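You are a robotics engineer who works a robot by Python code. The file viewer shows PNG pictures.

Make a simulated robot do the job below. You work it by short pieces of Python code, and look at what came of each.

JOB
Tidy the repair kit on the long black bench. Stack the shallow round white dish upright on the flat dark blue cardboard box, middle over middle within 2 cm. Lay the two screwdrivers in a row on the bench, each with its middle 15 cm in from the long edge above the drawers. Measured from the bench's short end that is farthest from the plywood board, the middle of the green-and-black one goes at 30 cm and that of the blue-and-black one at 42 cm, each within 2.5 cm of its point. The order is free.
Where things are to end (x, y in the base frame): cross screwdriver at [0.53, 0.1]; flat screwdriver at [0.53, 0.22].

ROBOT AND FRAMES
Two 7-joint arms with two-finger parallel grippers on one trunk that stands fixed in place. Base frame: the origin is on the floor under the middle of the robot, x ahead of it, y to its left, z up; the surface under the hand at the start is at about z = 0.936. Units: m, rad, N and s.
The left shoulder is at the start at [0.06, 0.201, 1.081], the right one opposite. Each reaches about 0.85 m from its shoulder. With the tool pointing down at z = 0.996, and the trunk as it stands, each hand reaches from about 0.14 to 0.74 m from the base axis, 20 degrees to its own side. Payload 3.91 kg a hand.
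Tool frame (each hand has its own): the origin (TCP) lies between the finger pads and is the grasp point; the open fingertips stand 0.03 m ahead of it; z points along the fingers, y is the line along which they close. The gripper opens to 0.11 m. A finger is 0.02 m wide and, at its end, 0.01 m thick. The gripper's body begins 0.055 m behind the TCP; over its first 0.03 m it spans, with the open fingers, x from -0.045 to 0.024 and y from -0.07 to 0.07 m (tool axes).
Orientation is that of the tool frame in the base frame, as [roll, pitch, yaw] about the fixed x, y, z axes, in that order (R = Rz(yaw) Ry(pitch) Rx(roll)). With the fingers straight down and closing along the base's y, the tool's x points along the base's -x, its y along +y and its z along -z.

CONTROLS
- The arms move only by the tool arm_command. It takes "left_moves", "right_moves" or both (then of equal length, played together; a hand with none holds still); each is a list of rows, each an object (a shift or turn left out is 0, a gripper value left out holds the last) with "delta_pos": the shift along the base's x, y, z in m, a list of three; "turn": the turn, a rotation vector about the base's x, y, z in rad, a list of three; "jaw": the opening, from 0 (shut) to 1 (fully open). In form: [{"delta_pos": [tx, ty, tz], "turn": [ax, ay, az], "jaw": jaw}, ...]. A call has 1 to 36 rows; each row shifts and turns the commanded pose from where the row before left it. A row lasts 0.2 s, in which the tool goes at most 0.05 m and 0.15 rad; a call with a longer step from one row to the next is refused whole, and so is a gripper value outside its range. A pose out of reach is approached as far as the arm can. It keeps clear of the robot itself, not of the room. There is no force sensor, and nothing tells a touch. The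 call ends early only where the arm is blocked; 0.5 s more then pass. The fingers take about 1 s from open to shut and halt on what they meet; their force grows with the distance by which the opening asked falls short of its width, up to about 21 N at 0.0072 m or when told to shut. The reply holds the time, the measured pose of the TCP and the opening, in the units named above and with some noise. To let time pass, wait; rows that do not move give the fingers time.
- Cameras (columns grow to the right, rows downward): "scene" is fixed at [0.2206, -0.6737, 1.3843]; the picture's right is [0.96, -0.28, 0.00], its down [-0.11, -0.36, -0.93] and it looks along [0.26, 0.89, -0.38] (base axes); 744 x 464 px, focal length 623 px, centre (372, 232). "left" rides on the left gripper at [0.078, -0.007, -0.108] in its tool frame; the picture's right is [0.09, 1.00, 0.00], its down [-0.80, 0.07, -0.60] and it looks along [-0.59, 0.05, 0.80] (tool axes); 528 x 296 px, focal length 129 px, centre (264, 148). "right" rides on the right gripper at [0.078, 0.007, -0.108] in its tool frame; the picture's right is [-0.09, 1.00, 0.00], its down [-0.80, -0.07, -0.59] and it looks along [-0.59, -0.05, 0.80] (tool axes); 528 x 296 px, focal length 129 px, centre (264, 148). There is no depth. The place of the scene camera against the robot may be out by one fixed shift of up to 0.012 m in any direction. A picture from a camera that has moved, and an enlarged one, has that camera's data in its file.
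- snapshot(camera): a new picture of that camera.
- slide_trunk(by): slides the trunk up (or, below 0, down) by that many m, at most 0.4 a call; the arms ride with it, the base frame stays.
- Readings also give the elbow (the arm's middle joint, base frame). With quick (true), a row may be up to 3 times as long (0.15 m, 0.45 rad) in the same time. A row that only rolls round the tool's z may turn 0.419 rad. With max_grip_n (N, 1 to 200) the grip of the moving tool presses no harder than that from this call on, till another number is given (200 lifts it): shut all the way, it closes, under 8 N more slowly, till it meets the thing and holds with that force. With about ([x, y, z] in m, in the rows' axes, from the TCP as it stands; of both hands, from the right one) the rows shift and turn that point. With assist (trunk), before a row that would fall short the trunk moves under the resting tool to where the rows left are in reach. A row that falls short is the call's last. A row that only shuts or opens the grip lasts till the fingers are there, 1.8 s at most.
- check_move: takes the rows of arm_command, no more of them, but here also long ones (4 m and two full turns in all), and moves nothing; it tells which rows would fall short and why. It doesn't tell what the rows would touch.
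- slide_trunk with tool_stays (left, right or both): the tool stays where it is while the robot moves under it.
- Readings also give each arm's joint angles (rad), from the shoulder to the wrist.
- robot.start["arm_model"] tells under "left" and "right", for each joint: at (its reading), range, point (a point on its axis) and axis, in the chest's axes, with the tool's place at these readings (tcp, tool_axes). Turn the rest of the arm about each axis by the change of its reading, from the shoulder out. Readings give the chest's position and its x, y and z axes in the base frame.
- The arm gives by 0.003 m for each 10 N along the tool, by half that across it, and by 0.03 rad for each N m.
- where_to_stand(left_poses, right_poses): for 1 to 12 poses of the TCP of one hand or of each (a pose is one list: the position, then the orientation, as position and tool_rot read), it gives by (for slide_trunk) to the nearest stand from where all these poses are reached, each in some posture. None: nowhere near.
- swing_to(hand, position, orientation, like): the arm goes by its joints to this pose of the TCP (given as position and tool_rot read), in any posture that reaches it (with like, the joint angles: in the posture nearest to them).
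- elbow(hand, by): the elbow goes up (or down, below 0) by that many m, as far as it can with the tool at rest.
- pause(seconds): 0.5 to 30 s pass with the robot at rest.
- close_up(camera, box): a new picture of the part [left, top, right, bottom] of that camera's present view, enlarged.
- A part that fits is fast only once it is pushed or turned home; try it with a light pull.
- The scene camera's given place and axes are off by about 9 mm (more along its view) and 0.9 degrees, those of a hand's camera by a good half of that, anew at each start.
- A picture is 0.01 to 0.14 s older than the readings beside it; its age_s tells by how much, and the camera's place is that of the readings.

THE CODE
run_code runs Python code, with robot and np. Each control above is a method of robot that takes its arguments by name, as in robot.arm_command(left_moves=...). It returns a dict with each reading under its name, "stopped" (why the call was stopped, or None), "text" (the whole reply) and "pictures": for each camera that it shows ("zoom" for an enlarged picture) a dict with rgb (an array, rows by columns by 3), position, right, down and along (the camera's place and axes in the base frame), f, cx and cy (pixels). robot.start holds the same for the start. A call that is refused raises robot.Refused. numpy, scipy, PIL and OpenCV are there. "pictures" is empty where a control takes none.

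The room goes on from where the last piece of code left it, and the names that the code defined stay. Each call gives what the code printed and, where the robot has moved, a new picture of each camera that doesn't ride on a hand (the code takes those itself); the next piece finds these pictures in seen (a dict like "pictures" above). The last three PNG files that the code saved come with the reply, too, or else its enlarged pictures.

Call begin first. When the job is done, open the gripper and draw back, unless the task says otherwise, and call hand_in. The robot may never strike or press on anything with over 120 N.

Request:
begin()

```text
The code runs in /workdir/runs/start0.
time_s: 0.0
left_position: [0.3891, 0.3997, 1.1773]
left_tool_rot: [-3.14, -0.001, -3.141]
left_finger_gap: 0.1098
left_joint angles: [0.234, 0.075, -0.01, 1.452, -0.339, 1.529, -0.244]
left_elbow: [0.0869, 0.3235, 1.3947]
right_position: [0.3774, -0.005, 1.2424]
right_tool_rot: [-3.141, -0.001, 3.142]
right_finger_gap: 0.1096
right_joint angles: [-0.899, 0.405, -0.185, 1.274, -0.188, 1.702, 0.719]
right_elbow: [0.1426, -0.2103, 1.4086]
trunk travel left (down, up): [-0.525, 0.065]
chest position: [0.0014, 0.0011, 1.0805]
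chest axes: [[1.0, 0.0, -0.0013], [0.0, 1.0, -0.0008], [0.0013, 0.0008, 1.0]]
at 0 s; pictures: scene
```

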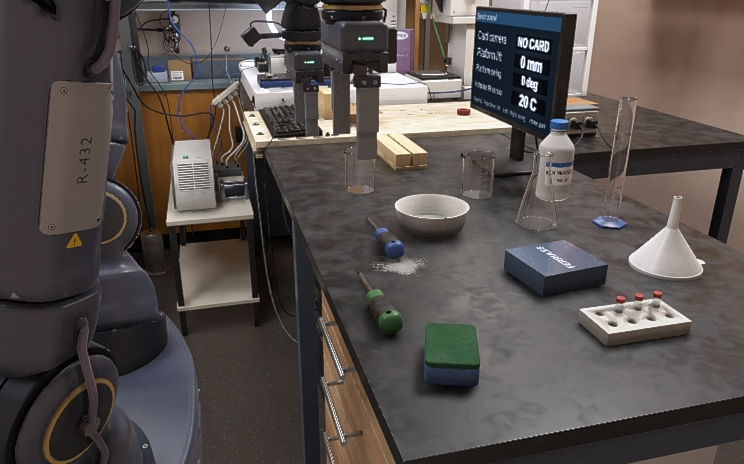

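```python
from PIL import Image
import json
print({k:v for k,v in robot.start.items() if k not in('pictures','text')})
def save(p,name,s=1):
    im=Image.fromarray(p['rgb'])
    if s!=1: im=im.resize((im.width*s,im.height*s),Image.LANCZOS)
    im.save(name)
def cam(p): return {k:(np.round(v,4).tolist() if k!='rgb' else v.shape) for k,v in p.items()}
L=robot.snapshot(camera='left')['pictures']['left']
Rr=robot.snapshot(camera='right')['pictures']['right']
print(cam(L));print(cam(Rr));print(cam(robot.start['pictures']['scene']))
save(L,'l.png',2);save(Rr,'r.png',2)
z=robot.close_up(camera='scene',box=[330,170,630,400])['pictures']['zoom']
print(cam(z));save(z,'z.png')
```

```text
{'stopped': None, 'time_s': 0.0, 'left_position': [0.3891, 0.3997, 1.1773], 'left_tool_rot': [-3.14, -0.001, -3.141], 'left_finger_gap': 0.1098, 'left_joint angles': [0.234, 0.075, -0.01, 1.452, -0.339, 1.529, -0.244], 'left_elbow': [0.0869, 0.3235, 1.3947], 'right_position': [0.3774, -0.005, 1.2424], 'right_tool_rot': [-3.141, -0.001, 3.142], 'right_finger_gap': 0.1096, 'right_joint angles': [-0.899, 0.405, -0.185, 1.274, -0.188, 1.702, 0.719], 'right_elbow': [0.1426, -0.2103, 1.4086], 'trunk travel left (down, up)': [-0.525, 0.065], 'chest position': [0.0014, 0.0011, 1.0805], 'chest axes': [[1.0, 0.0, -0.0013], [0.0, 1.0, -0.0008], [0.0013, 0.0008, 1.0]], 'arm_model': {'left': {'at': [0.23422, 0.07522, -0.01047, 1.45176, -0.33859, 1.52856, -0.24487], 'range': [[-2.25147, 2.25147], [-1.46608, 2.05949], [-2.56563, 2.56563], [0.03491, 2.6529], [-2.86234, 2.86234], [-2.00713, 2.00713], [-3.00197, 3.00197]], 'point': [[0.0588, 0.1454, -0.1508], [0.0586, 0.2005, 0.0005], [0.0659, 0.2367, 0.0949], [0.0829, 0.3213, 0.3152], [0.1796, 0.3455, 0.3112], [0.3853, 0.3969, 0.3026], [0.3854, 0.397, 0.2326]], 'axis':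 [[-0.0013, 0.3421, 0.9397], [-0.2316, 0.914, -0.3331], [-0.0719, -0.3575, -0.9311], [-0.2418, 0.9119, -0.3315], [-0.9694, -0.2423, 0.0404], [-0.2425, 0.9702, 0.0005], [-0.0017, -0.0009, 1.0]], 'slides': [False, False, False, False, False, False, False], 'tcp': [0.3857, 0.3971, 0.0976], 'tool_axes': [[-1.0, -0.0001, -0.0017], [-0.0001, 1.0, 0.0009], [0.0017, 0.0009, -1.0]]}, 'right': {'at': [-0.89954, 0.40527, -0.18483, 1.27374, -0.18884, 1.701, 0.71855], 'range': [[-2.25147, 2.25147], [-1.46608, 2.05949], [-2.56563, 2.56563], [0.03491, 2.6529], [-2.86234, 2.86234], [-2.00713, 2.00713], [-3.00197, 3.00197]], 'point': [[0.0588, -0.147, -0.151], [0.0586, -0.2023, 0.0001], [0.0833, -0.2049, 0.0984], [0.141, -0.2111, 0.3278], [0.2156, -0.146, 0.3409], [0.3739, -0.0076, 0.3688], [0.374, -0.0075, 0.2988]], 'axis': [[0.0012, 0.3437, -0.9391], [-0.7833, 0.5841, 0.2127], [0.244, -0.0259, 0.9694], [-0.6648, 0.7233, 0.1866], [0.7465, 0.6523, 0.1315], [-0.658, 0.753, 0.0005], [0.0009, 0.0015, -1.0]], 'slides': [False, False, False, False, False, False, False], 'tcp': [0.3741, -0.0073, 0.1638], 'tool_axes': [[-1.0, 0.0003, -0.0009], [0.0003, 1.0, 0.0015], [0.0009, 0.0015, -1.0]]}}}
{'position': [0.3118, 0.3931, 1.284], 'right': [-0.0881, 0.9961, -0.0001], 'down': [0.8019, 0.071, 0.5933], 'along': [0.5909, 0.0521, -0.805], 'f': 128.7, 'cx': 264.0, 'cy': 148.0, 'age_s': 0.11, 'rgb': (296, 528, 3)}
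{'position': [0.2995, 0.0023, 1.351], 'right': [0.0883, 0.9961, 0.0003], 'down': [0.802, -0.0713, 0.593], 'along': [0.5907, -0.0521, -0.8051], 'f': 128.7, 'cx': 264.0, 'cy': 148.0, 'age_s': 0.108, 'rgb': (296, 528, 3)}
{'position': [0.2206, -0.6737, 1.3843], 'right': [0.9603, -0.279, 0.0], 'down': [-0.1055, -0.3632, -0.9257], 'along': [0.2583, 0.889, -0.3782], 'f': 623.2, 'cx': 372.0, 'cy': 232.0, 'age_s': 0.1, 'rgb': (464, 744, 3)}
{'position': [0.2206, -0.6737, 1.3843], 'right': [0.9603, -0.279, 0.0], 'down': [-0.1055, -0.3632, -0.9257], 'along': [0.2583, 0.889, -0.3782], 'f': 1257.2, 'cx': 154.1, 'cy': 125.1, 'age_s': 0.1, 'rgb': (464, 744, 3)}
at 0 s; pictures: l.png, r.png, z.png
```

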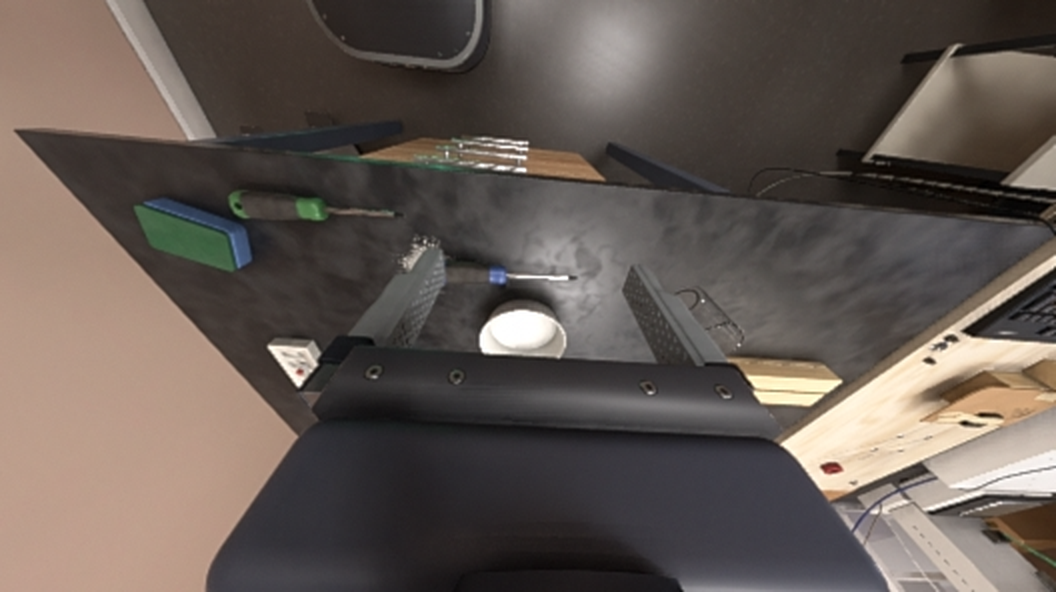

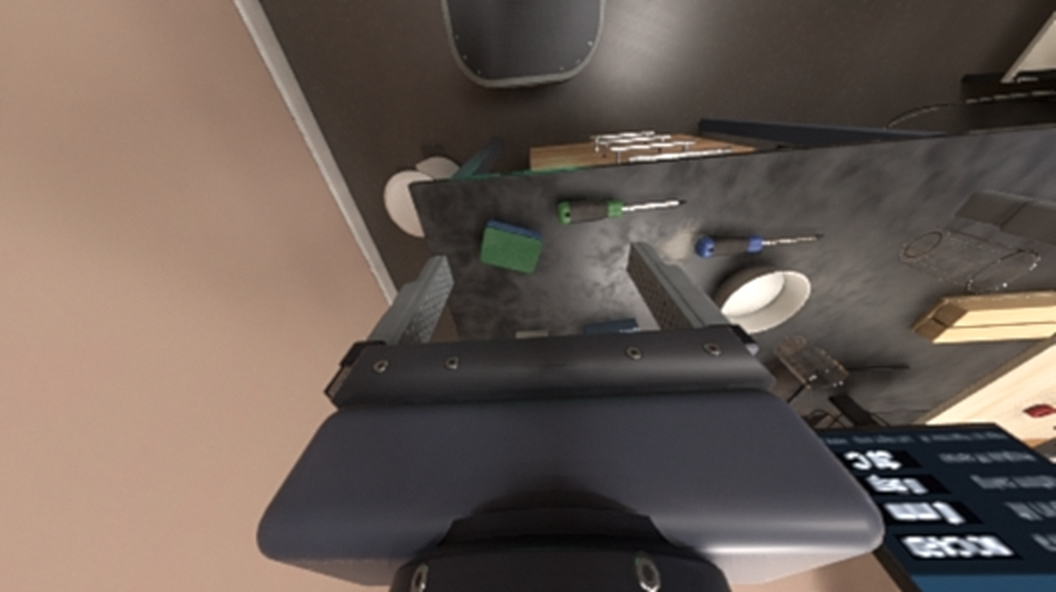

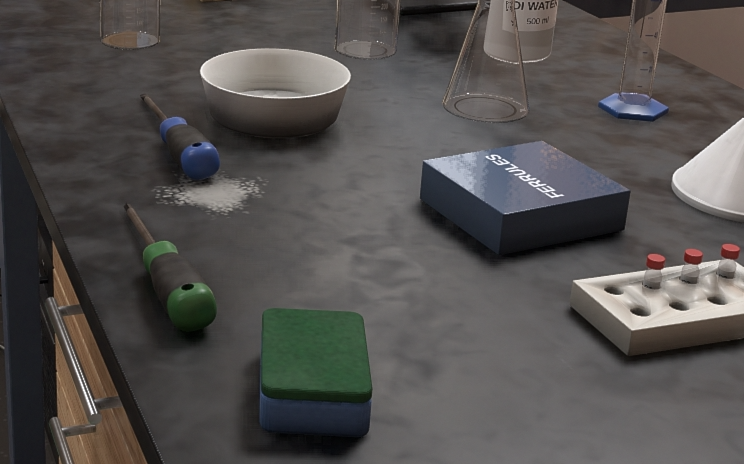

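```python
S=robot.start['pictures']['scene']
def ray(p,u,v):
    d=np.array(p['along'])+np.array(p['right'])*(u-p['cx'])/p['f']+np.array(p['down'])*(v-p['cy'])/p['f']
    return np.array(p['position']),d/np.linalg.norm(d)
def bp(p,u,v,z=0.936):
    o,d=ray(p,u,v); return o+d*(z-o[2])/d[2]
def proj(p,X):
    d=np.array(X)-np.array(p['position']); w=d@np.array(p['along'])
    return np.array([p['cx']+p['f']*(d@np.array(p['right']))/w,p['cy']+p['f']*(d@np.array(p['down']))/w])
def tri(*obs):
    A=np.zeros((3,3));b=np.zeros(3)
    for p,u,v in obs:
        o,d=ray(p,u,v);M=np.eye(3)-np.outer(d,d);A+=M;b+=M@o
    X=np.linalg.solve(A,b)
    return X,[np.round(proj(p,X)-[u,v],1) for p,u,v in obs]
np.set_printoptions(precision=4,suppress=True)
Z0=z
for n,(u,v,h) in dict(gtip=(127,205,.94),gend=(192,312,.952),btip=(143,96,.94),bend=(201,162,.952),dishL=(201,72,.98),dishR=(351,76,.98),boxN=(501,255,.936),boxL=(421,199,.936),boxR=(626,231,.936),sponge=(316,436,.936),powder=(212,194,.936),flask=(486,108,.936),beaker=(366,48,.936),beaker2=(130,40,.936),rack=(627,355,.936),rackL=(571,305,.936)).items():
    print(n,bp(Z0,u,v,h))
print('corner',bp(S,402,461),bp(S,265,147),bp(S,743,398))
print('L corner',bp(L,8,65),bp(L,520,112)); print('R corner',bp(Rr,205,92),bp(Rr,527,63))
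print('gtip',tri((Z0,127,205),(L,201,107),(Rr,343,101)))
print('btip',tri((Z0,143,96),(L,289,139),(Rr,411,118)))
print('corner',tri((S,402,461),(L,8,65),(Rr,205,92)))
for n,b in dict(a=[380,170,490,250],b=[490,220,620,310]).items():
    zz=robot.close_up(camera='scene',box=b)['pictures']['zoom'];save(zz,n+'.png');globals()['Z'+n]=zz
```

```text
gtip [0.4553 0.2127 0.94  ]
gend [0.4482 0.0191 0.952 ]
btip [0.5348 0.4469 0.94  ]
bend [0.531  0.2519 0.952 ]
dishL [0.5766 0.3921 0.98  ]
dishR [0.7086 0.3422 0.98  ]
boxN [0.7054 0.059  0.936 ]
boxL [0.6931 0.164  0.936 ]
boxR [0.8199 0.067  0.936 ]
sponge [ 0.4834 -0.1101  0.936 ]
powder [0.5307 0.2212 0.936 ]
flask [0.8499 0.3321 0.936 ]
beaker [0.8156 0.5317 0.936 ]
beaker2 [0.5716 0.6319 0.936 ]
rack [ 0.7121 -0.0861  0.936 ]
rackL [ 0.7137 -0.0201  0.936 ]
corner [ 0.3865 -0.2106  0.936 ] [0.4124 1.0816 0.936 ] [ 0.796  -0.2244  0.936 ]
L corner [ 0.3848 -0.1857  0.936 ] [0.3804 1.1146 0.936 ]
R corner [ 0.3781 -0.1842  0.936 ] [0.3833 0.7068 0.936 ]
gtip (array([0.4496, 0.2343, 0.9326]), [array([-13.4,  -2.1]), array([1.5, 1.5]), array([-3. ,  2.1])])
btip (array([0.538 , 0.4996, 0.9197]), [array([-10.7,   0.6]), array([0.6, 0.9]), array([-3.3,  2.2])])
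corner (array([ 0.386 , -0.1956,  0.9247]), [array([-5.3, -1.4]), array([ 3.7, -0.2]), array([-1.3,  2.1])])
at 0 s; pictures: a.png, b.png
```

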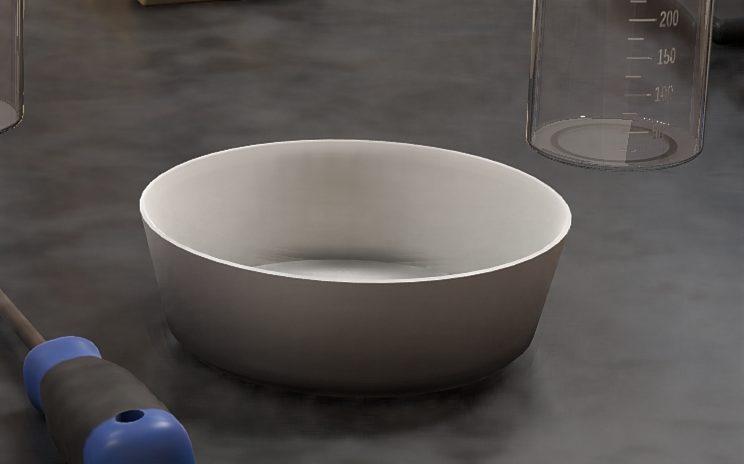

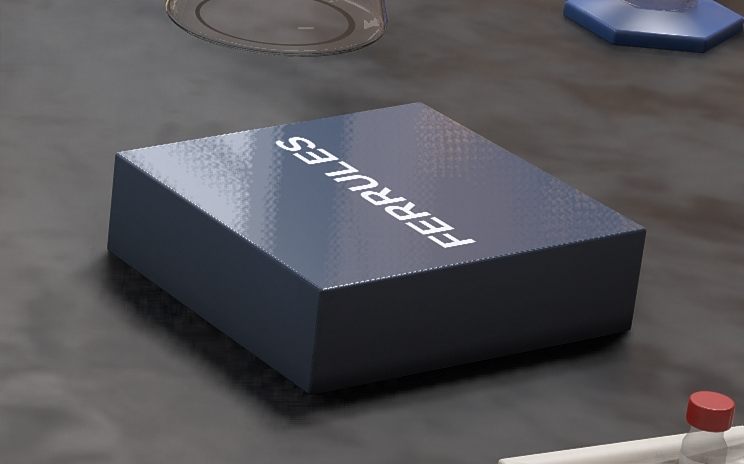

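```python
def cu(c,box,name=None):
    p=robot.close_up(camera=c,box=box)['pictures']['zoom']
    if name: save(p,name+'.png')
    return p
L1=cu('left',[190,90,330,190],'L1')
R1=cu('right',[265,80,425,175],'R1')
S1=cu('scene',[350,205,450,285],'S1')
print(cam(L1),cam(R1),cam(S1))
```

```text
{'position': [0.3118, 0.3931, 1.284], 'right': [-0.0881, 0.9961, -0.0001], 'down': [0.8019, 0.071, 0.5933], 'along': [0.5909, 0.0521, -0.805], 'f': 380.9, 'cx': 275.8, 'cy': 171.7, 'age_s': 0.11, 'rgb': (296, 528, 3)} {'position': [0.2995, 0.0023, 1.351], 'right': [0.0883, 0.9961, 0.0003], 'down': [0.802, -0.0713, 0.593], 'along': [0.5907, -0.0521, -0.8051], 'f': 400.9, 'cx': 11.6, 'cy': 211.9, 'age_s': 0.108, 'rgb': (296, 528, 3)} {'position': [0.2206, -0.6737, 1.3843], 'right': [0.9603, -0.279, 0.0], 'down': [-0.1055, -0.3632, -0.9257], 'along': [0.2583, 0.889, -0.3782], 'f': 3614.5, 'cx': 209.6, 'cy': 156.6, 'age_s': 0.1, 'rgb': (464, 744, 3)}
at 0 s; pictures: L1.png, R1.png, S1.png
```

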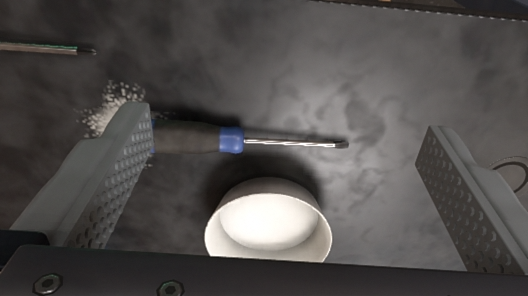

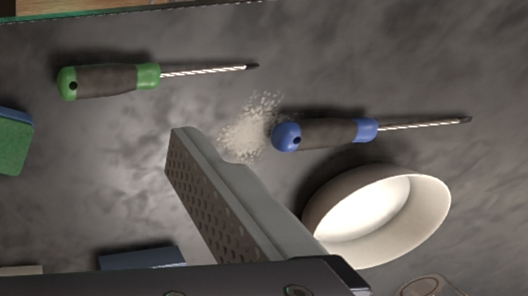

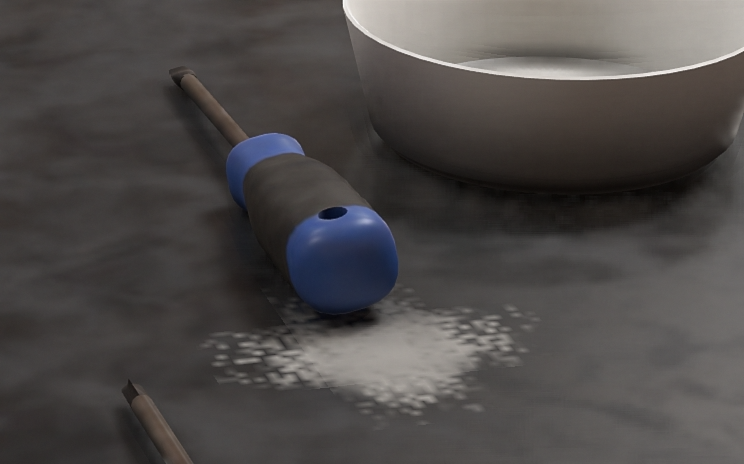

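```python
from scipy.spatial.transform import Rotation as Rot
st=dict(robot.start)
def upd(r):
    global st
    for k,v in r.items():
        if k.startswith(('left_','right_','chest','trunk','time')): st[k]=v
    return r
def pose(h): return np.array(st[h+'_position']),Rot.from_euler('xyz',st[h+'_tool_rot'])
DOWN=Rot.from_matrix(np.diag([-1.,1,-1]))
def ori(yaw=0,tilt=0,tiltdir=0):
    # yaw about base z (deg) from default; tilt: fingers lean toward base direction tiltdir (deg)
    a=np.radians(tiltdir); ax=np.array([np.sin(a),-np.cos(a),0])
    return Rot.from_rotvec(ax*np.radians(tilt))*Rot.from_euler('z',yaw,degrees=True)*DOWN
def rows(p0,R0,p1,R1,step=0.03,rs=0.12,jaw=None,n=None):
    dp=np.array(p1)-p0; rv=(R1*R0.inv()).as_rotvec()
    n=n or int(max(1,np.ceil(np.linalg.norm(dp)/step),np.ceil(np.linalg.norm(rv)/rs)))
    out=[]
    for i in range(n):
        r=dict(delta_pos=(dp/n).tolist(),turn=(rv/n).tolist())
        if jaw is not None: r['jaw']=jaw
        out.append(r)
    return out
def show(h):
    p,R=pose(h); print(h,p,'z',R.apply([0,0,1]),'y',R.apply([0,1,0]),'gap',st[h+'_finger_gap'],'j',st[h+'_joint angles'],'elb',st[h+'_elbow'])
def go(h,p=None,R=None,step=0.03,rs=0.12,jaw=None,check=False,**kw):
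    p0,R0=pose(h)
    rr=rows(p0,R0,p0 if p is None else p,R0 if R is None else R,step,rs,jaw)
    if check:
        print(robot.check_move(**{h+'_moves':rr})['text']);return
    r=upd(robot.arm_command(**{h+'_moves':rr},**kw))
    if r['stopped']: print('STOPPED',r['stopped'],r['text'])
    show(h);return r
def jaw(h,j,n=1,**kw):
    r=upd(robot.arm_command(**{h+'_moves':[dict(jaw=j)]+[{}]*(n-1)},**kw))
    if r['stopped']: print('STOPPED',r['stopped'])
    show(h);return r
def snap(c,name=None,s=2):
    p=robot.snapshot(camera=c)['pictures'][c]
    if name: save(p,name+'.png',s)
    return p
go('right',[0.54,0.0,1.13],ori(0),check=True)
go('left',[0.56,0.36,1.13],ori(0),check=True)
print(robot.where_to_stand(left_poses=[[0.69,0.115,1.04]+ori(90,15).as_euler('xyz').tolist(),[0.57,0.39,0.97]+ori(90,15).as_euler('xyz').tolist(),[0.45,0.09,0.96]+ori(90).as_euler('xyz').tolist()])['text'])
```

```text
every row is in reach
every row is in reach
by: 0.0
at 0 s; pictures: scene
```

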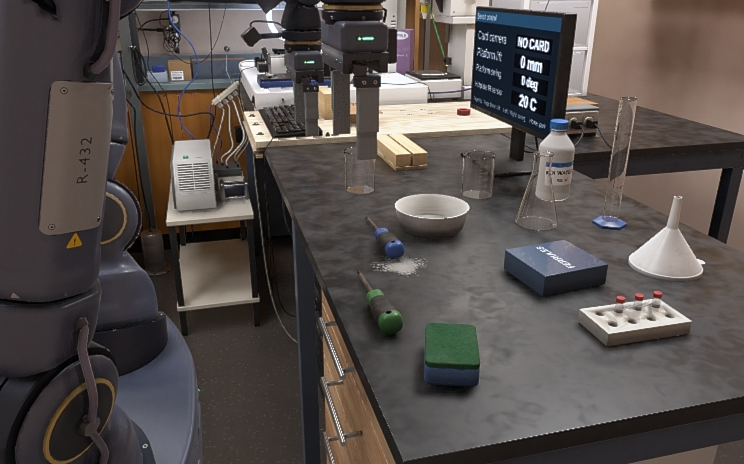

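```python
go('right',[0.36,-0.22,1.22],ori(0))
go('left',[0.56,0.36,1.13],ori(0))
L2=snap('left','L2')
L2z=cu('left',[190,60,360,175],'L2z')
print(cam(L2))
```

```text
right [ 0.3613 -0.2206  1.2225] z [-0.003  -0.0006 -1.    ] y [-0.0004  1.     -0.0006] gap 0.1096 j [-0.644, 0.012, -0.326, 1.576, -0.33, 1.663, 0.304] elb [0.0606, -0.3143, 1.3997]
left [0.5597 0.3594 1.1303] z [-0.001  -0.0026 -1.    ] y [-0.0006  1.     -0.0026] gap 0.1098 j [0.129, 0.593, 0.017, 0.934, -0.356, 1.573, -0.122] elb [0.2497, 0.3178, 1.3373]
{'position': [0.4818, 0.3532, 1.2387], 'right': [-0.0876, 0.9962, -0.0006], 'down': [0.8022, 0.0708, 0.5929], 'along': [0.5906, 0.0515, -0.8053], 'f': 128.7, 'cx': 264.0, 'cy': 148.0, 'age_s': 0.111, 'rgb': (296, 528, 3)}
at 5 s; pictures: scene, L2.png, L2z.png
```

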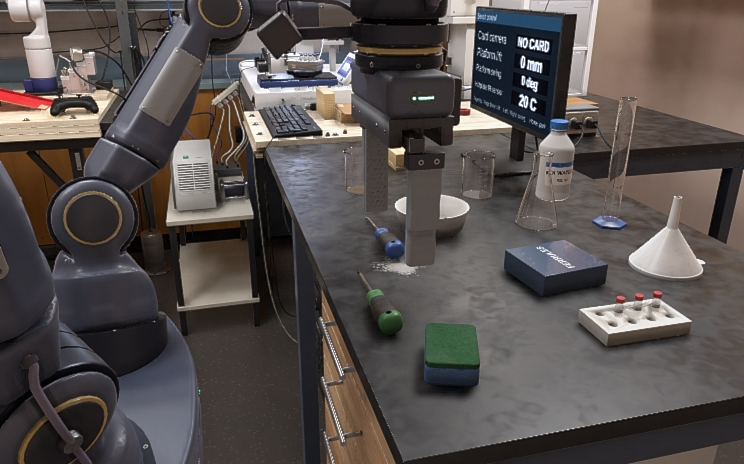

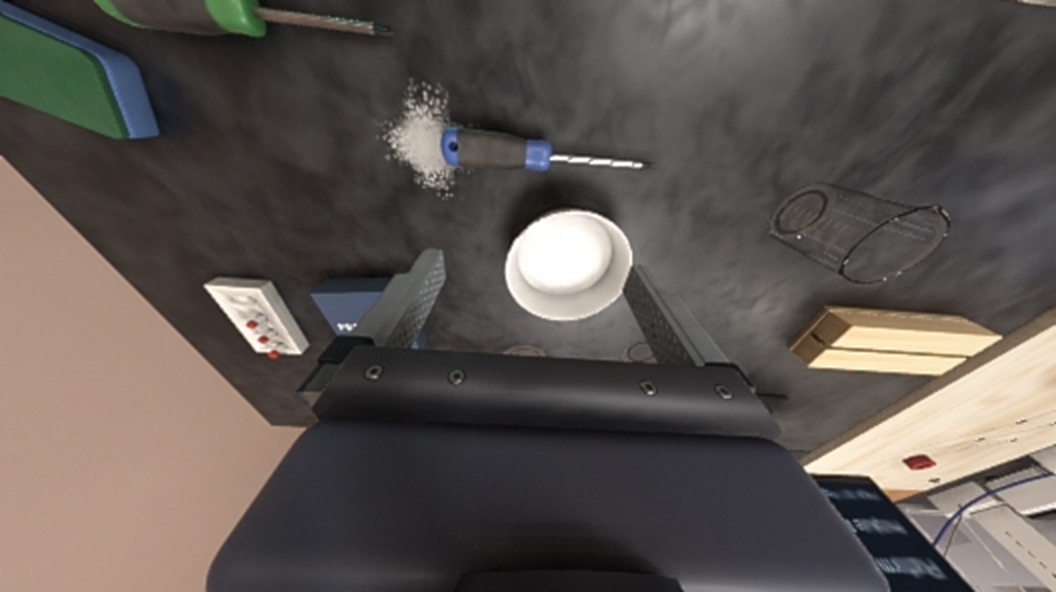

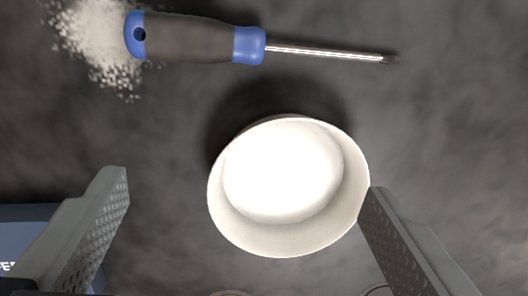

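```python
L2d=cu('left',[240,95,330,165],'L2d')
go('left',[0.60,0.14,1.13],ori(0,8))
L3=snap('left')
L3b=cu('left',[215,100,305,165],'L3b')
L3s=cu('left',[160,0,460,150],'L3s')
print(cam(L3))
```

```text
left [0.5999 0.1373 1.1285] z [ 0.1405  0.0055 -0.9901] y [-0.0002  1.      0.0055] gap 0.1098 j [-0.262, 0.707, 0.042, 0.998, -0.414, 1.412, 0.328] elb [0.27, 0.2363, 1.3415]
{'position': [0.506, 0.13, 1.225], 'right': [-0.0874, 0.9962, -0.0054], 'down': [0.7087, 0.066, 0.7024], 'along': [0.7, 0.0575, -0.7117], 'f': 128.7, 'cx': 264.0, 'cy': 148.0, 'age_s': 0.114, 'rgb': (296, 528, 3)}
at 7 s; pictures: scene, L2d.png, L3b.png, L3s.png
```

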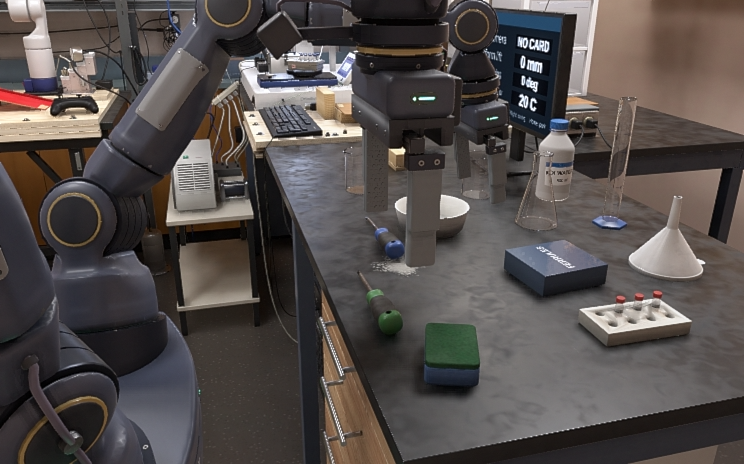

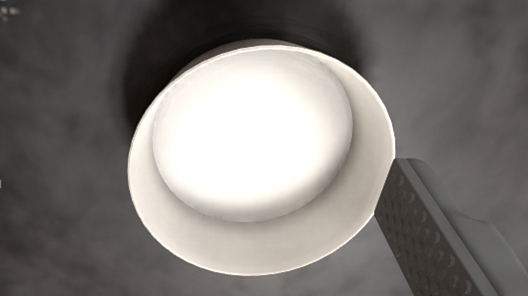

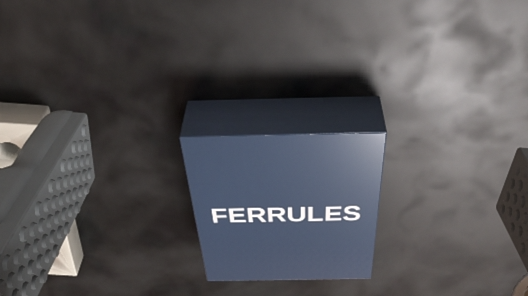

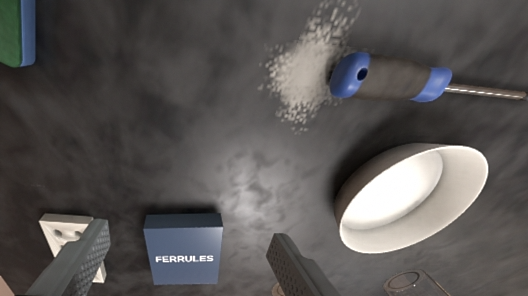

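```python
go('left',[0.56,0.12,1.10],ori(90))
L4=snap('left','L4')
print(cam(L4))
def pbox(p,pts,m=12):
    uv=np.array([proj(p,x) for x in pts]); 
    return [int(max(0,uv[:,0].min()-m)),int(max(0,uv[:,1].min()-m)),int(min(p['rgb'].shape[1],uv[:,0].max()+m)),int(min(p['rgb'].shape[0],uv[:,1].max()+m))]
boxpts=[[x,y,z] for x in(.69,.82) for y in (.07,.19) for z in (.936,.97)]
L4b=cu('left',pbox(L4,boxpts),'L4b')
L4s=cu('left',pbox(L4,[[.45,0.02,.95],[.45,.25,.94],[.55,.3,.95]]),'L4s')
```

```text
left [0.5603 0.1215 1.1012] z [-0.0006 -0.003  -1.    ] y [-1.     -0.0038  0.0006] gap 0.1098 j [-0.421, 0.705, -0.236, 1.112, -0.188, 1.421, 1.845] elb [0.2605, 0.2064, 1.3518]
{'position': [0.5672, 0.0454, 1.2104], 'right': [-0.9959, -0.0915, -0.0005], 'down': [-0.074, 0.8016, 0.5933], 'along': [-0.0538, 0.5909, -0.805], 'f': 128.7, 'cx': 264.0, 'cy': 148.0, 'age_s': 0.119, 'rgb': (296, 528, 3)}
at 11 s; pictures: scene, L4.png, L4b.png, L4s.png
```

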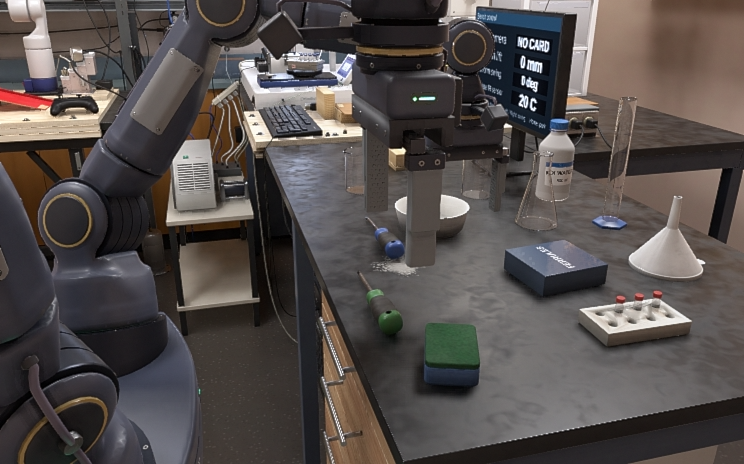

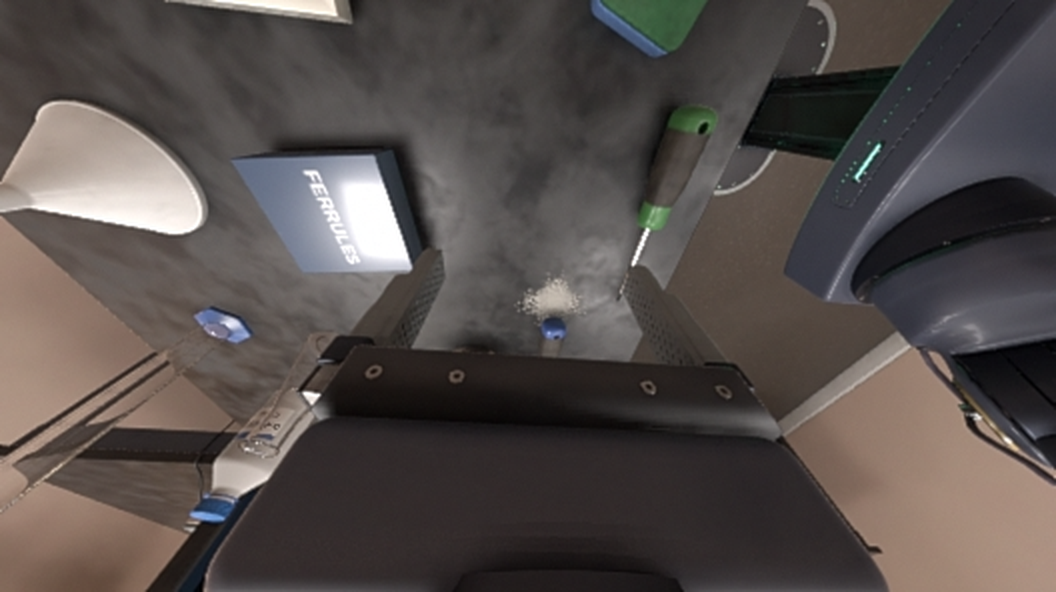

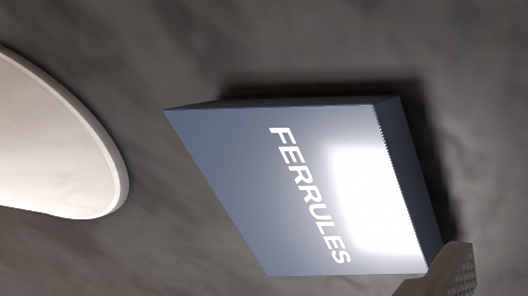

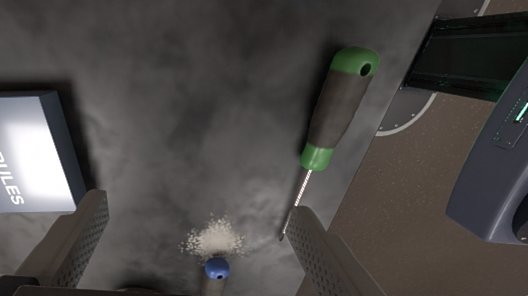

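```python
from scipy.optimize import least_squares
OBS={
'A':[('s',Zb,323,290),('l',L3b,180,137),('l',L4b,373,104)],
'B':[('s',Zb,116,153),('l',L3b,386,132)],
'C':[('s',Zb,419,102),('l',L3b,372,279),('l',L4b,269,276)],
'D':[('s',Zb,646,230),('l',L3b,206,280),('l',L4b,163,110)],
'A0':[('s',Zb,313,393),('l',L3b,188,101),('l',L4b,399,96),('r',R1,99,257)],
'B0':[('s',Zb,107,250),('l',L3b,379,96),('r',R1,177,246)],
'btip':[('s',S1,178,70),('l',L1,348,145),('r',R1,472,119),('l',L2z,400,60)],
'gtip':[('s',S1,129,380),('l',L1,96,52),('r',R1,259,65),('l',L4s,281,240),('l',L2,196.5,16)],
'bhole':[('s',S1,333,213),('r',R1,297,140),('l',L2z,140,34),('l',L3s,362,74),('l',L4s,219,276)],
'ghole':[('s',Z0,188,287),('r',R1,73,86),('l',L4s,366,69)],
'corner':[('s',S,402,461),('l',L,8,65),('r',Rr,205,92)],
}
def corr(p,c):
    M=np.array([p['right'],p['down'],p['along']]).T
    q=dict(p); q['position']=np.array(p['position'])+M@c[:3]
    M2=M@Rot.from_rotvec(c[3:]).as_matrix()
    q['right'],q['down'],q['along']=M2.T
    return q
def BA():
    global CC,PT
    names=list(OBS)
    X0=[tri(*[(p,u,v) for _,p,u,v in OBS[n]])[0] for n in names]
    def res(x):
        C={k:x[i*6:i*6+6] for i,k in enumerate('slr')}
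        r=[]
        for i,n in enumerate(names):
            X=x[18+3*i:21+3*i]
            for c,p,u,v in OBS[n]:
                sig=np.hypot(1.2,p['f']*(0.004 if c!='s' else 0.0005))
                r+=list((proj(corr(p,C[c]),X)-[u,v])/sig)
            if n in('A0','B0','corner'): r.append((X[2]-0.936)/0.002)
        r+=list(C['s']/([.009]*3+[.012]*3))
        for k in 'lr': r+=list(C[k]/([.004]*3+[.007]*3))
        return np.array(r)
    s=least_squares(res,np.r_[np.zeros(18),np.ravel(X0)],loss='soft_l1')
    CC={k:s.x[i*6:i*6+6] for i,k in enumerate('slr')}
    PT={n:s.x[18+3*i:21+3*i] for i,n in enumerate(names)}
    print(CC,s.cost)
    for n in names: print(n,PT[n],[np.round(proj(corr(p,CC[c]),PT[n])-[u,v],1).tolist() for c,p,u,v in OBS[n]])
BA()
print('box centre',np.mean([PT[k] for k in 'ABCD'],0))
```

```text
{'s': array([-0.0077, -0.0042,  0.0029,  0.0036, -0.0134, -0.0113]), 'l': array([-0.0037, -0.0027, -0.0003,  0.0033, -0.0063,  0.0024]), 'r': array([-0.0038,  0.0007, -0.0039, -0.001 , -0.0023, -0.0031])} 7.119475771867709
A [0.6951 0.0853 0.9711] [[-0.3, 0.1], [0.4, -0.1], [-0.6, -0.3]]
B [0.6822 0.1934 0.9709] [[0.2, -0.1], [0.2, -0.7]]
C [0.8018 0.2082 0.9703] [[0.5, -0.2], [-0.7, -1.2], [0.5, 0.7]]
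D [0.8137 0.0984 0.971 ] [[0.4, -0.4], [1.0, 0.3], [0.8, -0.8]]
A0 [0.6959 0.0855 0.9366] [[-1.0, 0.6], [0.6, 0.8], [-1.2, -0.3], [-0.7, 1.1]]
B0 [0.6823 0.1935 0.9361] [[0.3, -0.1], [0.0, -0.9], [0.4, -0.1]]
btip [0.5192 0.4846 0.9382] [[-0.4, -0.3], [2.0, -0.1], [-0.1, -0.6], [-1.8, 0.6]]
gtip [0.4391 0.2348 0.9423] [[-0.1, 0.5], [-1.0, 0.3], [0.6, 0.2], [-0.6, 0.8], [0.1, -0.2]]
bhole [0.514  0.2823 0.9665] [[0.3, 0.5], [0.4, 0.1], [-0.4, 0.0], [0.5, 0.3], [0.7, 0.2]]
ghole [0.4344 0.0443 0.9685] [[-0.0, -0.1], [-0.9, -0.3], [-0.2, 0.1]]
corner [ 0.3778 -0.194   0.9347] [[0.2, -0.4], [-0.1, -0.5], [-0.7, 0.2]]
box centre [0.7482 0.1463 0.9708]
at 11 s; pictures: none, as the robot has not moved
```

```python
def K(c,p): return corr(p,CC[c])
def fitcirc(obs,x0):
    def res(x):
        return np.array([np.linalg.norm(bp(K(c,p),u,v,x[2])[:2]-x[:2])-x[3] for c,p,uv in obs for u,v in uv])
    s=least_squares(res,x0);return s.x,np.abs(s.fun).max()
rim=[('s',Za,[(139,204),(572,215),(340,139),(365,282),(200,257),(500,266),(230,152),(470,155)]),
('l',L2d,[(128,172),(270,45),(395,145),(245,275),(160,243),(340,243),(160,92),(360,73)]),
('l',L3s,[(489,170),(450,145),(339,232),(367,253)]),('r',R1,[(451,196),(410,174),(350,268)])]
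print(fitcirc(rim,[.63,.4,.98,.07]))
base=[(170,332),(230,375),(350,395),(470,380),(530,345)]
def res(x): return np.array([np.linalg.norm(bp(K('s',Za),u,v,.938)[:2]-x[:2])-x[2] for u,v in base])
print('base',least_squares(res,[.63,.4,.06]).x)
print('inner',[bp(K('l',L2d),u,v,.94) for u,v in [(153,145),(352,122),(245,221)]])
for n,(c,p,u,v,z) in dict(bend=('l',L2z,123,35,.952),bneck=('l',L2z,265,47,.947),bw1=('l',L2z,170,13,.952),bw2=('l',L2z,170,62,.952),gend=('r',R1,57,83,.953),gneck=('r',R1,160,75,.948),gend2=('l',L4s,359,47,.955),gneck2=('l',L4s,311,170,.948),gw1=('l',L4s,322,88,.953),gw2=('l',L4s,364,98,.953)).items():
    print(n,bp(K(c,p),u,v,z))
print(tri((K('l',L2z),265,47),(K('r',R1),378,129),(K('l',L1),244,141),(K('l',L3s),447,88)))
print(tri((K('l',L4s),311,170),(K('r',R1),160,75),(K('l',L2),129,7)))
```

```text
(array([0.6303, 0.4067, 0.9796, 0.0719]), np.float64(0.0031477863193431765))
base [0.6292 0.4044 0.0615]
inner [array([0.638 , 0.3474, 0.94  ]), array([0.6127, 0.4644, 0.94  ]), array([0.69  , 0.4125, 0.94  ])]
bend [0.5174 0.2662 0.952 ]
bneck [0.5172 0.374  0.947 ]
bw1 [0.5005 0.3019 0.952 ]
bw2 [0.5331 0.3008 0.952 ]
gend [0.4359 0.031  0.953 ]
gneck [0.4384 0.1347 0.948 ]
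gend2 [0.4393 0.0306 0.955 ]
gneck2 [0.437  0.1356 0.948 ]
gw1 [0.4568 0.0608 0.953 ]
gw2 [0.4167 0.0651 0.953 ]
(array([0.5158, 0.3735, 0.954 ]), [array([ 0.3, -0.7]), array([-0. ,  0.8]), array([0.9, 1.5]), array([-0.5, -2.4])])
(array([0.4381, 0.1349, 0.9489]), [array([-0.5, -0.4]), array([0.5, 0. ]), array([-0.4, -0.5])])
at 11 s; pictures: none, as the robot has not moved
```

```python
go('right',[0.33,-0.24,1.32],ori(0))
go('left',[0.437,0.088,1.03],ori(90),jaw=0.62)
G1=snap('left')
G1z=cu('left',[174,70,354,180],'G1z')
k=K('l',G1z)
print([proj(k,x) for x in ([.437,.030,.953],[.437,.088,.952],[.438,.135,.948],PT['gtip'])])
S2=cu('scene',[300,180,520,360],'S2')
```

```text
right [ 0.3289 -0.24    1.3179] z [-0.003  -0.0006 -1.    ] y [-0.0004  1.     -0.0006] gap 0.1096 j [-0.679, -0.024, -0.26, 1.299, -0.356, 1.99, 0.293] elb [0.0549, -0.3219, 1.3952]
left [0.4358 0.088  1.0316] z [ 0.0006  0.004  -1.    ] y [-1.      0.0002 -0.0006] gap 0.0687 j [-0.593, 0.503, -0.251, 1.735, -0.241, 1.058, 2.068] elb [0.1952, 0.2167, 1.392]
[array([282.1392,  13.2972]), array([270.474 , 129.3706]), array([262.1961, 193.9744]), array([251.5802, 288.5207])]
at 14 s; pictures: scene, G1z.png, S2.png
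```

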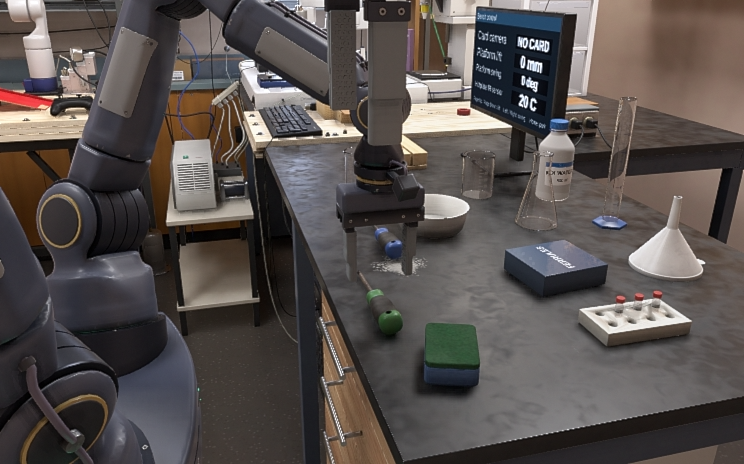

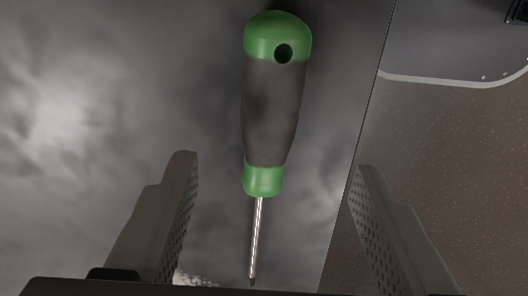

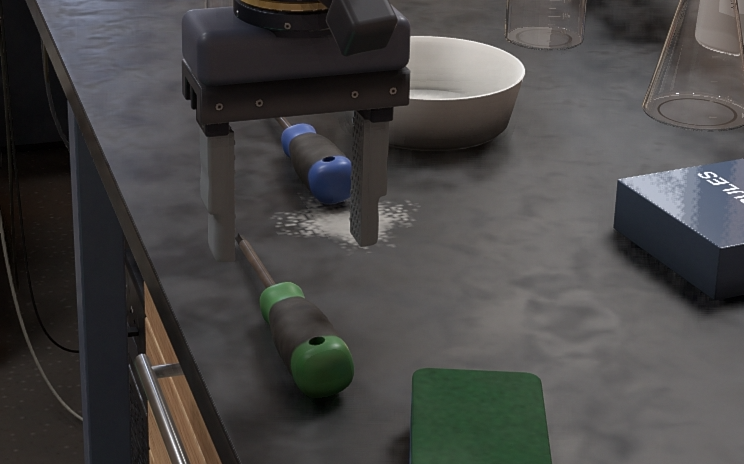

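```python
p,R=pose('left')
for s in(-1,1):
    X=p+R.apply([0.01,s*0.0687/2,0.03]);print(proj(K('l',G1z),X),proj(K('s',S2),X))
go('left',[0.4375,0.086,0.99],ori(90),step=0.02)
go('left',[0.4375,0.086,0.971],ori(90),step=0.01)
G2z=cu('left',[174,70,354,180],'G2z')
S3=cu('scene',[325,255,445,355],'S3')
```

```text
[197.3611 148.5628] [363.3301 249.3102]
[354.3179 160.4584] [240.8437 263.7033]
left [0.4374 0.0896 0.9892] z [ 0.0016 -0.008  -1.    ] y [-1.     -0.0008 -0.0016] gap 0.0687 j [-0.559, 0.571, -0.255, 1.785, -0.234, 0.929, 2.058] elb [0.2142, 0.209, 1.3813]
left [0.4381 0.0853 0.9703] z [ 0.0016  0.001  -1.    ] y [-1.     -0.0008 -0.0016] gap 0.0687 j [-0.559, 0.614, -0.26, 1.798, -0.239, 0.874, 2.072] elb [0.223, 0.1973, 1.3748]
at 16 s; pictures: scene, G2z.png, S3.png
```

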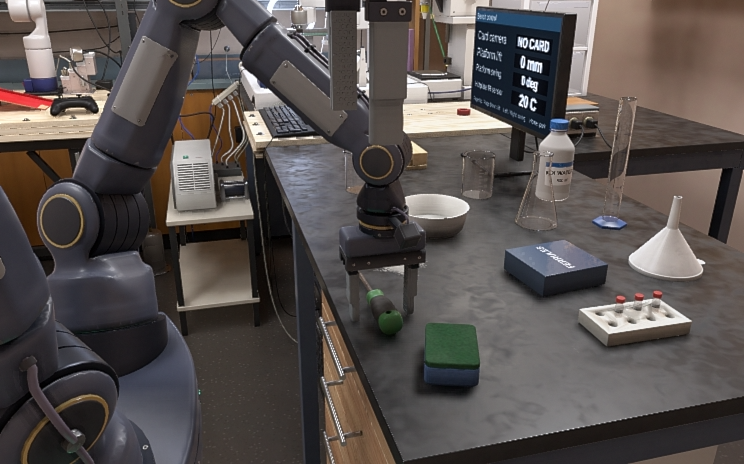

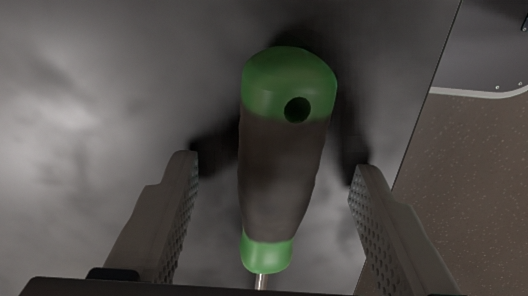

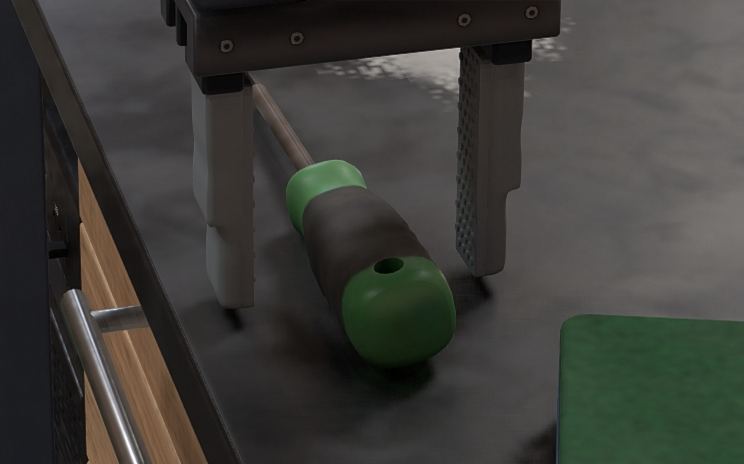

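```python
jaw('left',0.0,max_grip_n=20)
jaw('left',0.0,2)
gp,gR=pose('left')
G3z=cu('left',[174,70,354,180],'G3z')
go('left',[gp[0],gp[1],1.02],ori(90),step=0.015)
G4z=cu('left',[174,70,354,180],'G4z')
S4=cu('scene',[315,225,455,345],'S4')
```

```text
left [0.4381 0.0843 0.9711] z [-0.0004  0.003  -1.    ] y [-1.     -0.0008  0.0004] gap 0.0329 j [-0.56, 0.616, -0.26, 1.794, -0.239, 0.881, 2.072] elb [0.2277, 0.1973, 1.3772]
left [0.4381 0.0843 0.9711] z [-0.0026  0.004  -1.    ] y [-1.      0.0002  0.0026] gap 0.0329 j [-0.559, 0.616, -0.26, 1.792, -0.239, 0.881, 2.072] elb [0.226, 0.1993, 1.3754]
left [0.4382 0.0844 1.0191] z [-0.0026  0.002  -1.    ] y [-1.      0.0002  0.0026] gap 0.0329 j [-0.595, 0.532, -0.26, 1.738, -0.232, 1.025, 2.066] elb [0.2012, 0.2102, 1.3876]
at 19 s; pictures: scene, G3z.png, G4z.png, S4.png
```

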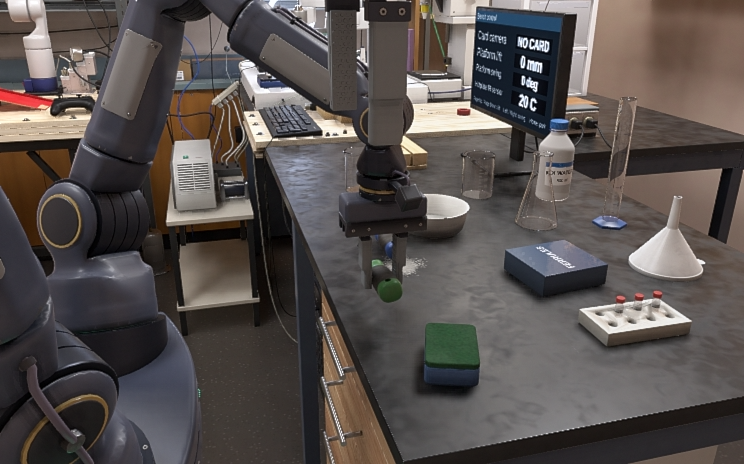

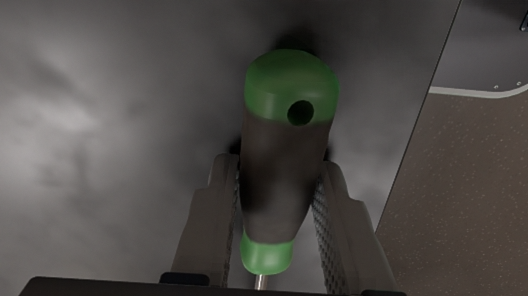

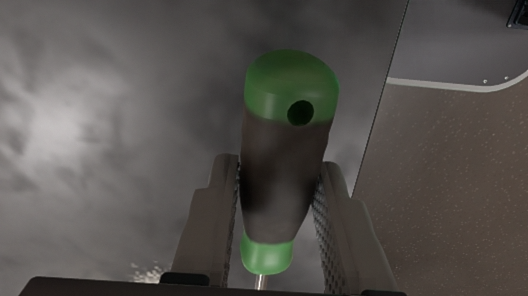

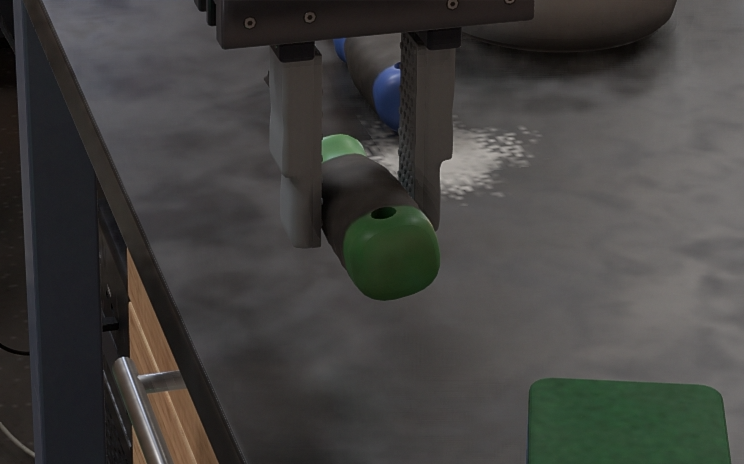

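```python
go('left',[0.485,0.102,1.02],ori(0),rs=0.1)
go('left',[0.485,0.102,0.985],ori(0),step=0.012)
G5z=cu('left',[174,70,354,180],'G5z')
S5=cu('scene',[360,235,520,345],'S5')
```

```text
left [0.4845 0.1022 1.02  ] z [-0.004  -0.0036 -1.    ] y [ 0.0036  1.     -0.0036] gap 0.0329 j [-0.255, 0.599, 0.096, 1.578, -0.421, 1.126, 0.55] elb [0.2431, 0.2491, 1.358]
left [0.4861 0.1023 0.9938] z [ 0.004  -0.0056 -1.    ] y [-0.0006  1.     -0.0056] gap 0.0134 j [-0.244, 0.639, 0.08, 1.607, -0.438, 1.047, 0.564] elb [0.2546, 0.2478, 1.349]
at 25 s; pictures: scene, G5z.png, S5.png
```

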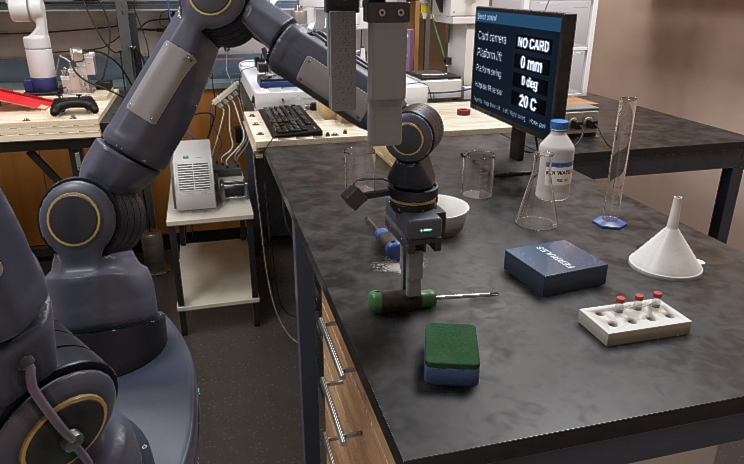

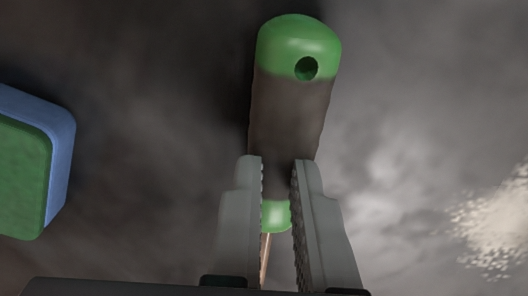

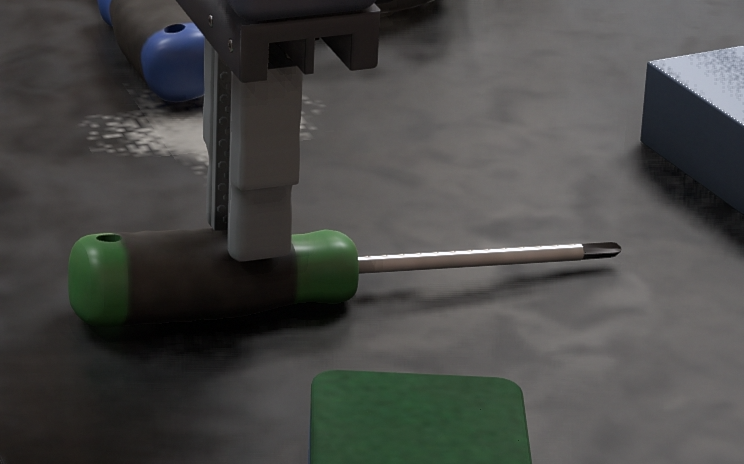

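```python
p,R=pose('left')
go('left',[p[0],p[1],1.03],R,step=0.015)
jaw('left',0.7)
go('left',[0.53,0.102,1.07],ori(0))
G6z=cu('left',[174,70,354,180],'G6z')
S6=cu('scene',[360,235,520,345],'S6')
```

```text
left [0.485  0.101  1.0215] z [ 0.004   0.0026 -1.    ] y [-0.0016  1.      0.0026] gap 0.0 j [-0.269, 0.599, 0.086, 1.578, -0.426, 1.124, 0.56] elb [0.2443, 0.2478, 1.3594]
left [0.4854 0.1009 1.022 ] z [-0.002   0.0026 -1.    ] y [-0.0026  1.      0.0026] gap 0.0772 j [-0.269, 0.6, 0.087, 1.574, -0.424, 1.131, 0.559] elb [0.2446, 0.2479, 1.3605]
left [0.5292 0.102  1.0694] z [-0.003   0.0026 -1.    ] y [-0.0016  1.      0.0026] gap 0.0772 j [-0.272, 0.658, 0.094, 1.309, -0.401, 1.326, 0.478] elb [0.2559, 0.2427, 1.3522]
at 30 s; pictures: scene, G6z.png, S6.png
```

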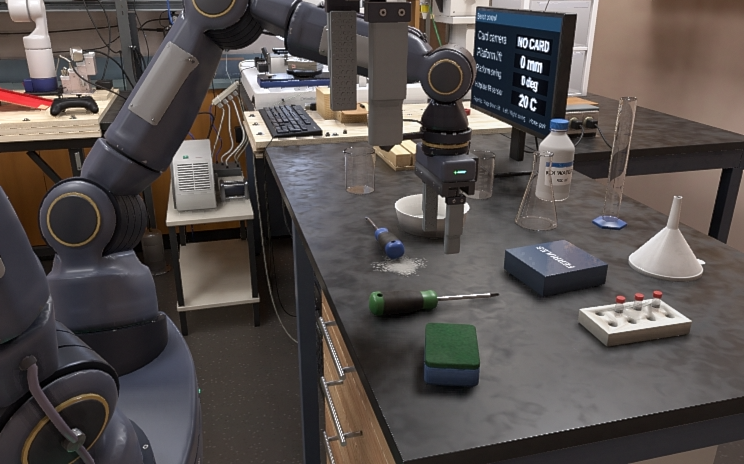

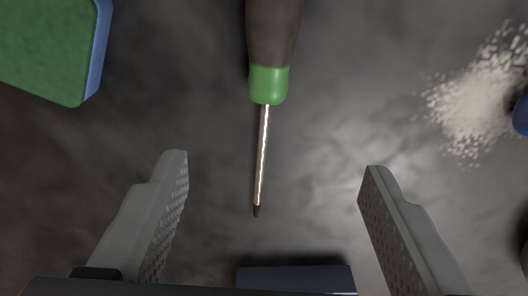

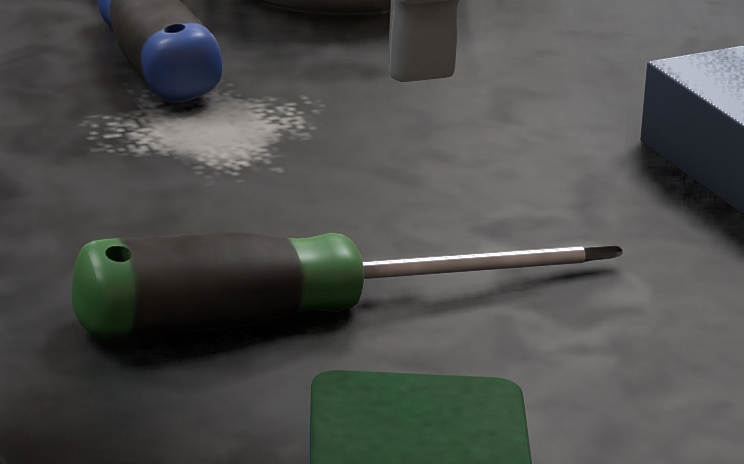

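```python
tip=tri((K('l',G6z),255,217),(K('s',S6),622,251));neck=tri((K('l',G6z),266,103),(K('s',S6),362,270))
print(tip,neck)
go('left',[0.48,0.102,1.08],ori(0))
G7z=cu('left',[174,50,354,180],'G7z')
```

```text
(array([0.6269, 0.0982, 0.9423]), [array([-0. ,  0.4]), array([-0.7,  0.4])]) (array([0.5268, 0.0988, 0.948 ]), [array([0. , 0.1]), array([-0.1, -0.1])])
left [0.4814 0.1024 1.0803] z [ 0.005  -0.0066 -1.    ] y [ 0.0006  1.     -0.0066] gap 0.0772 j [-0.298, 0.518, 0.103, 1.501, -0.387, 1.276, 0.532] elb [0.2225, 0.2581, 1.3729]
at 31 s; pictures: scene, G7z.png
```

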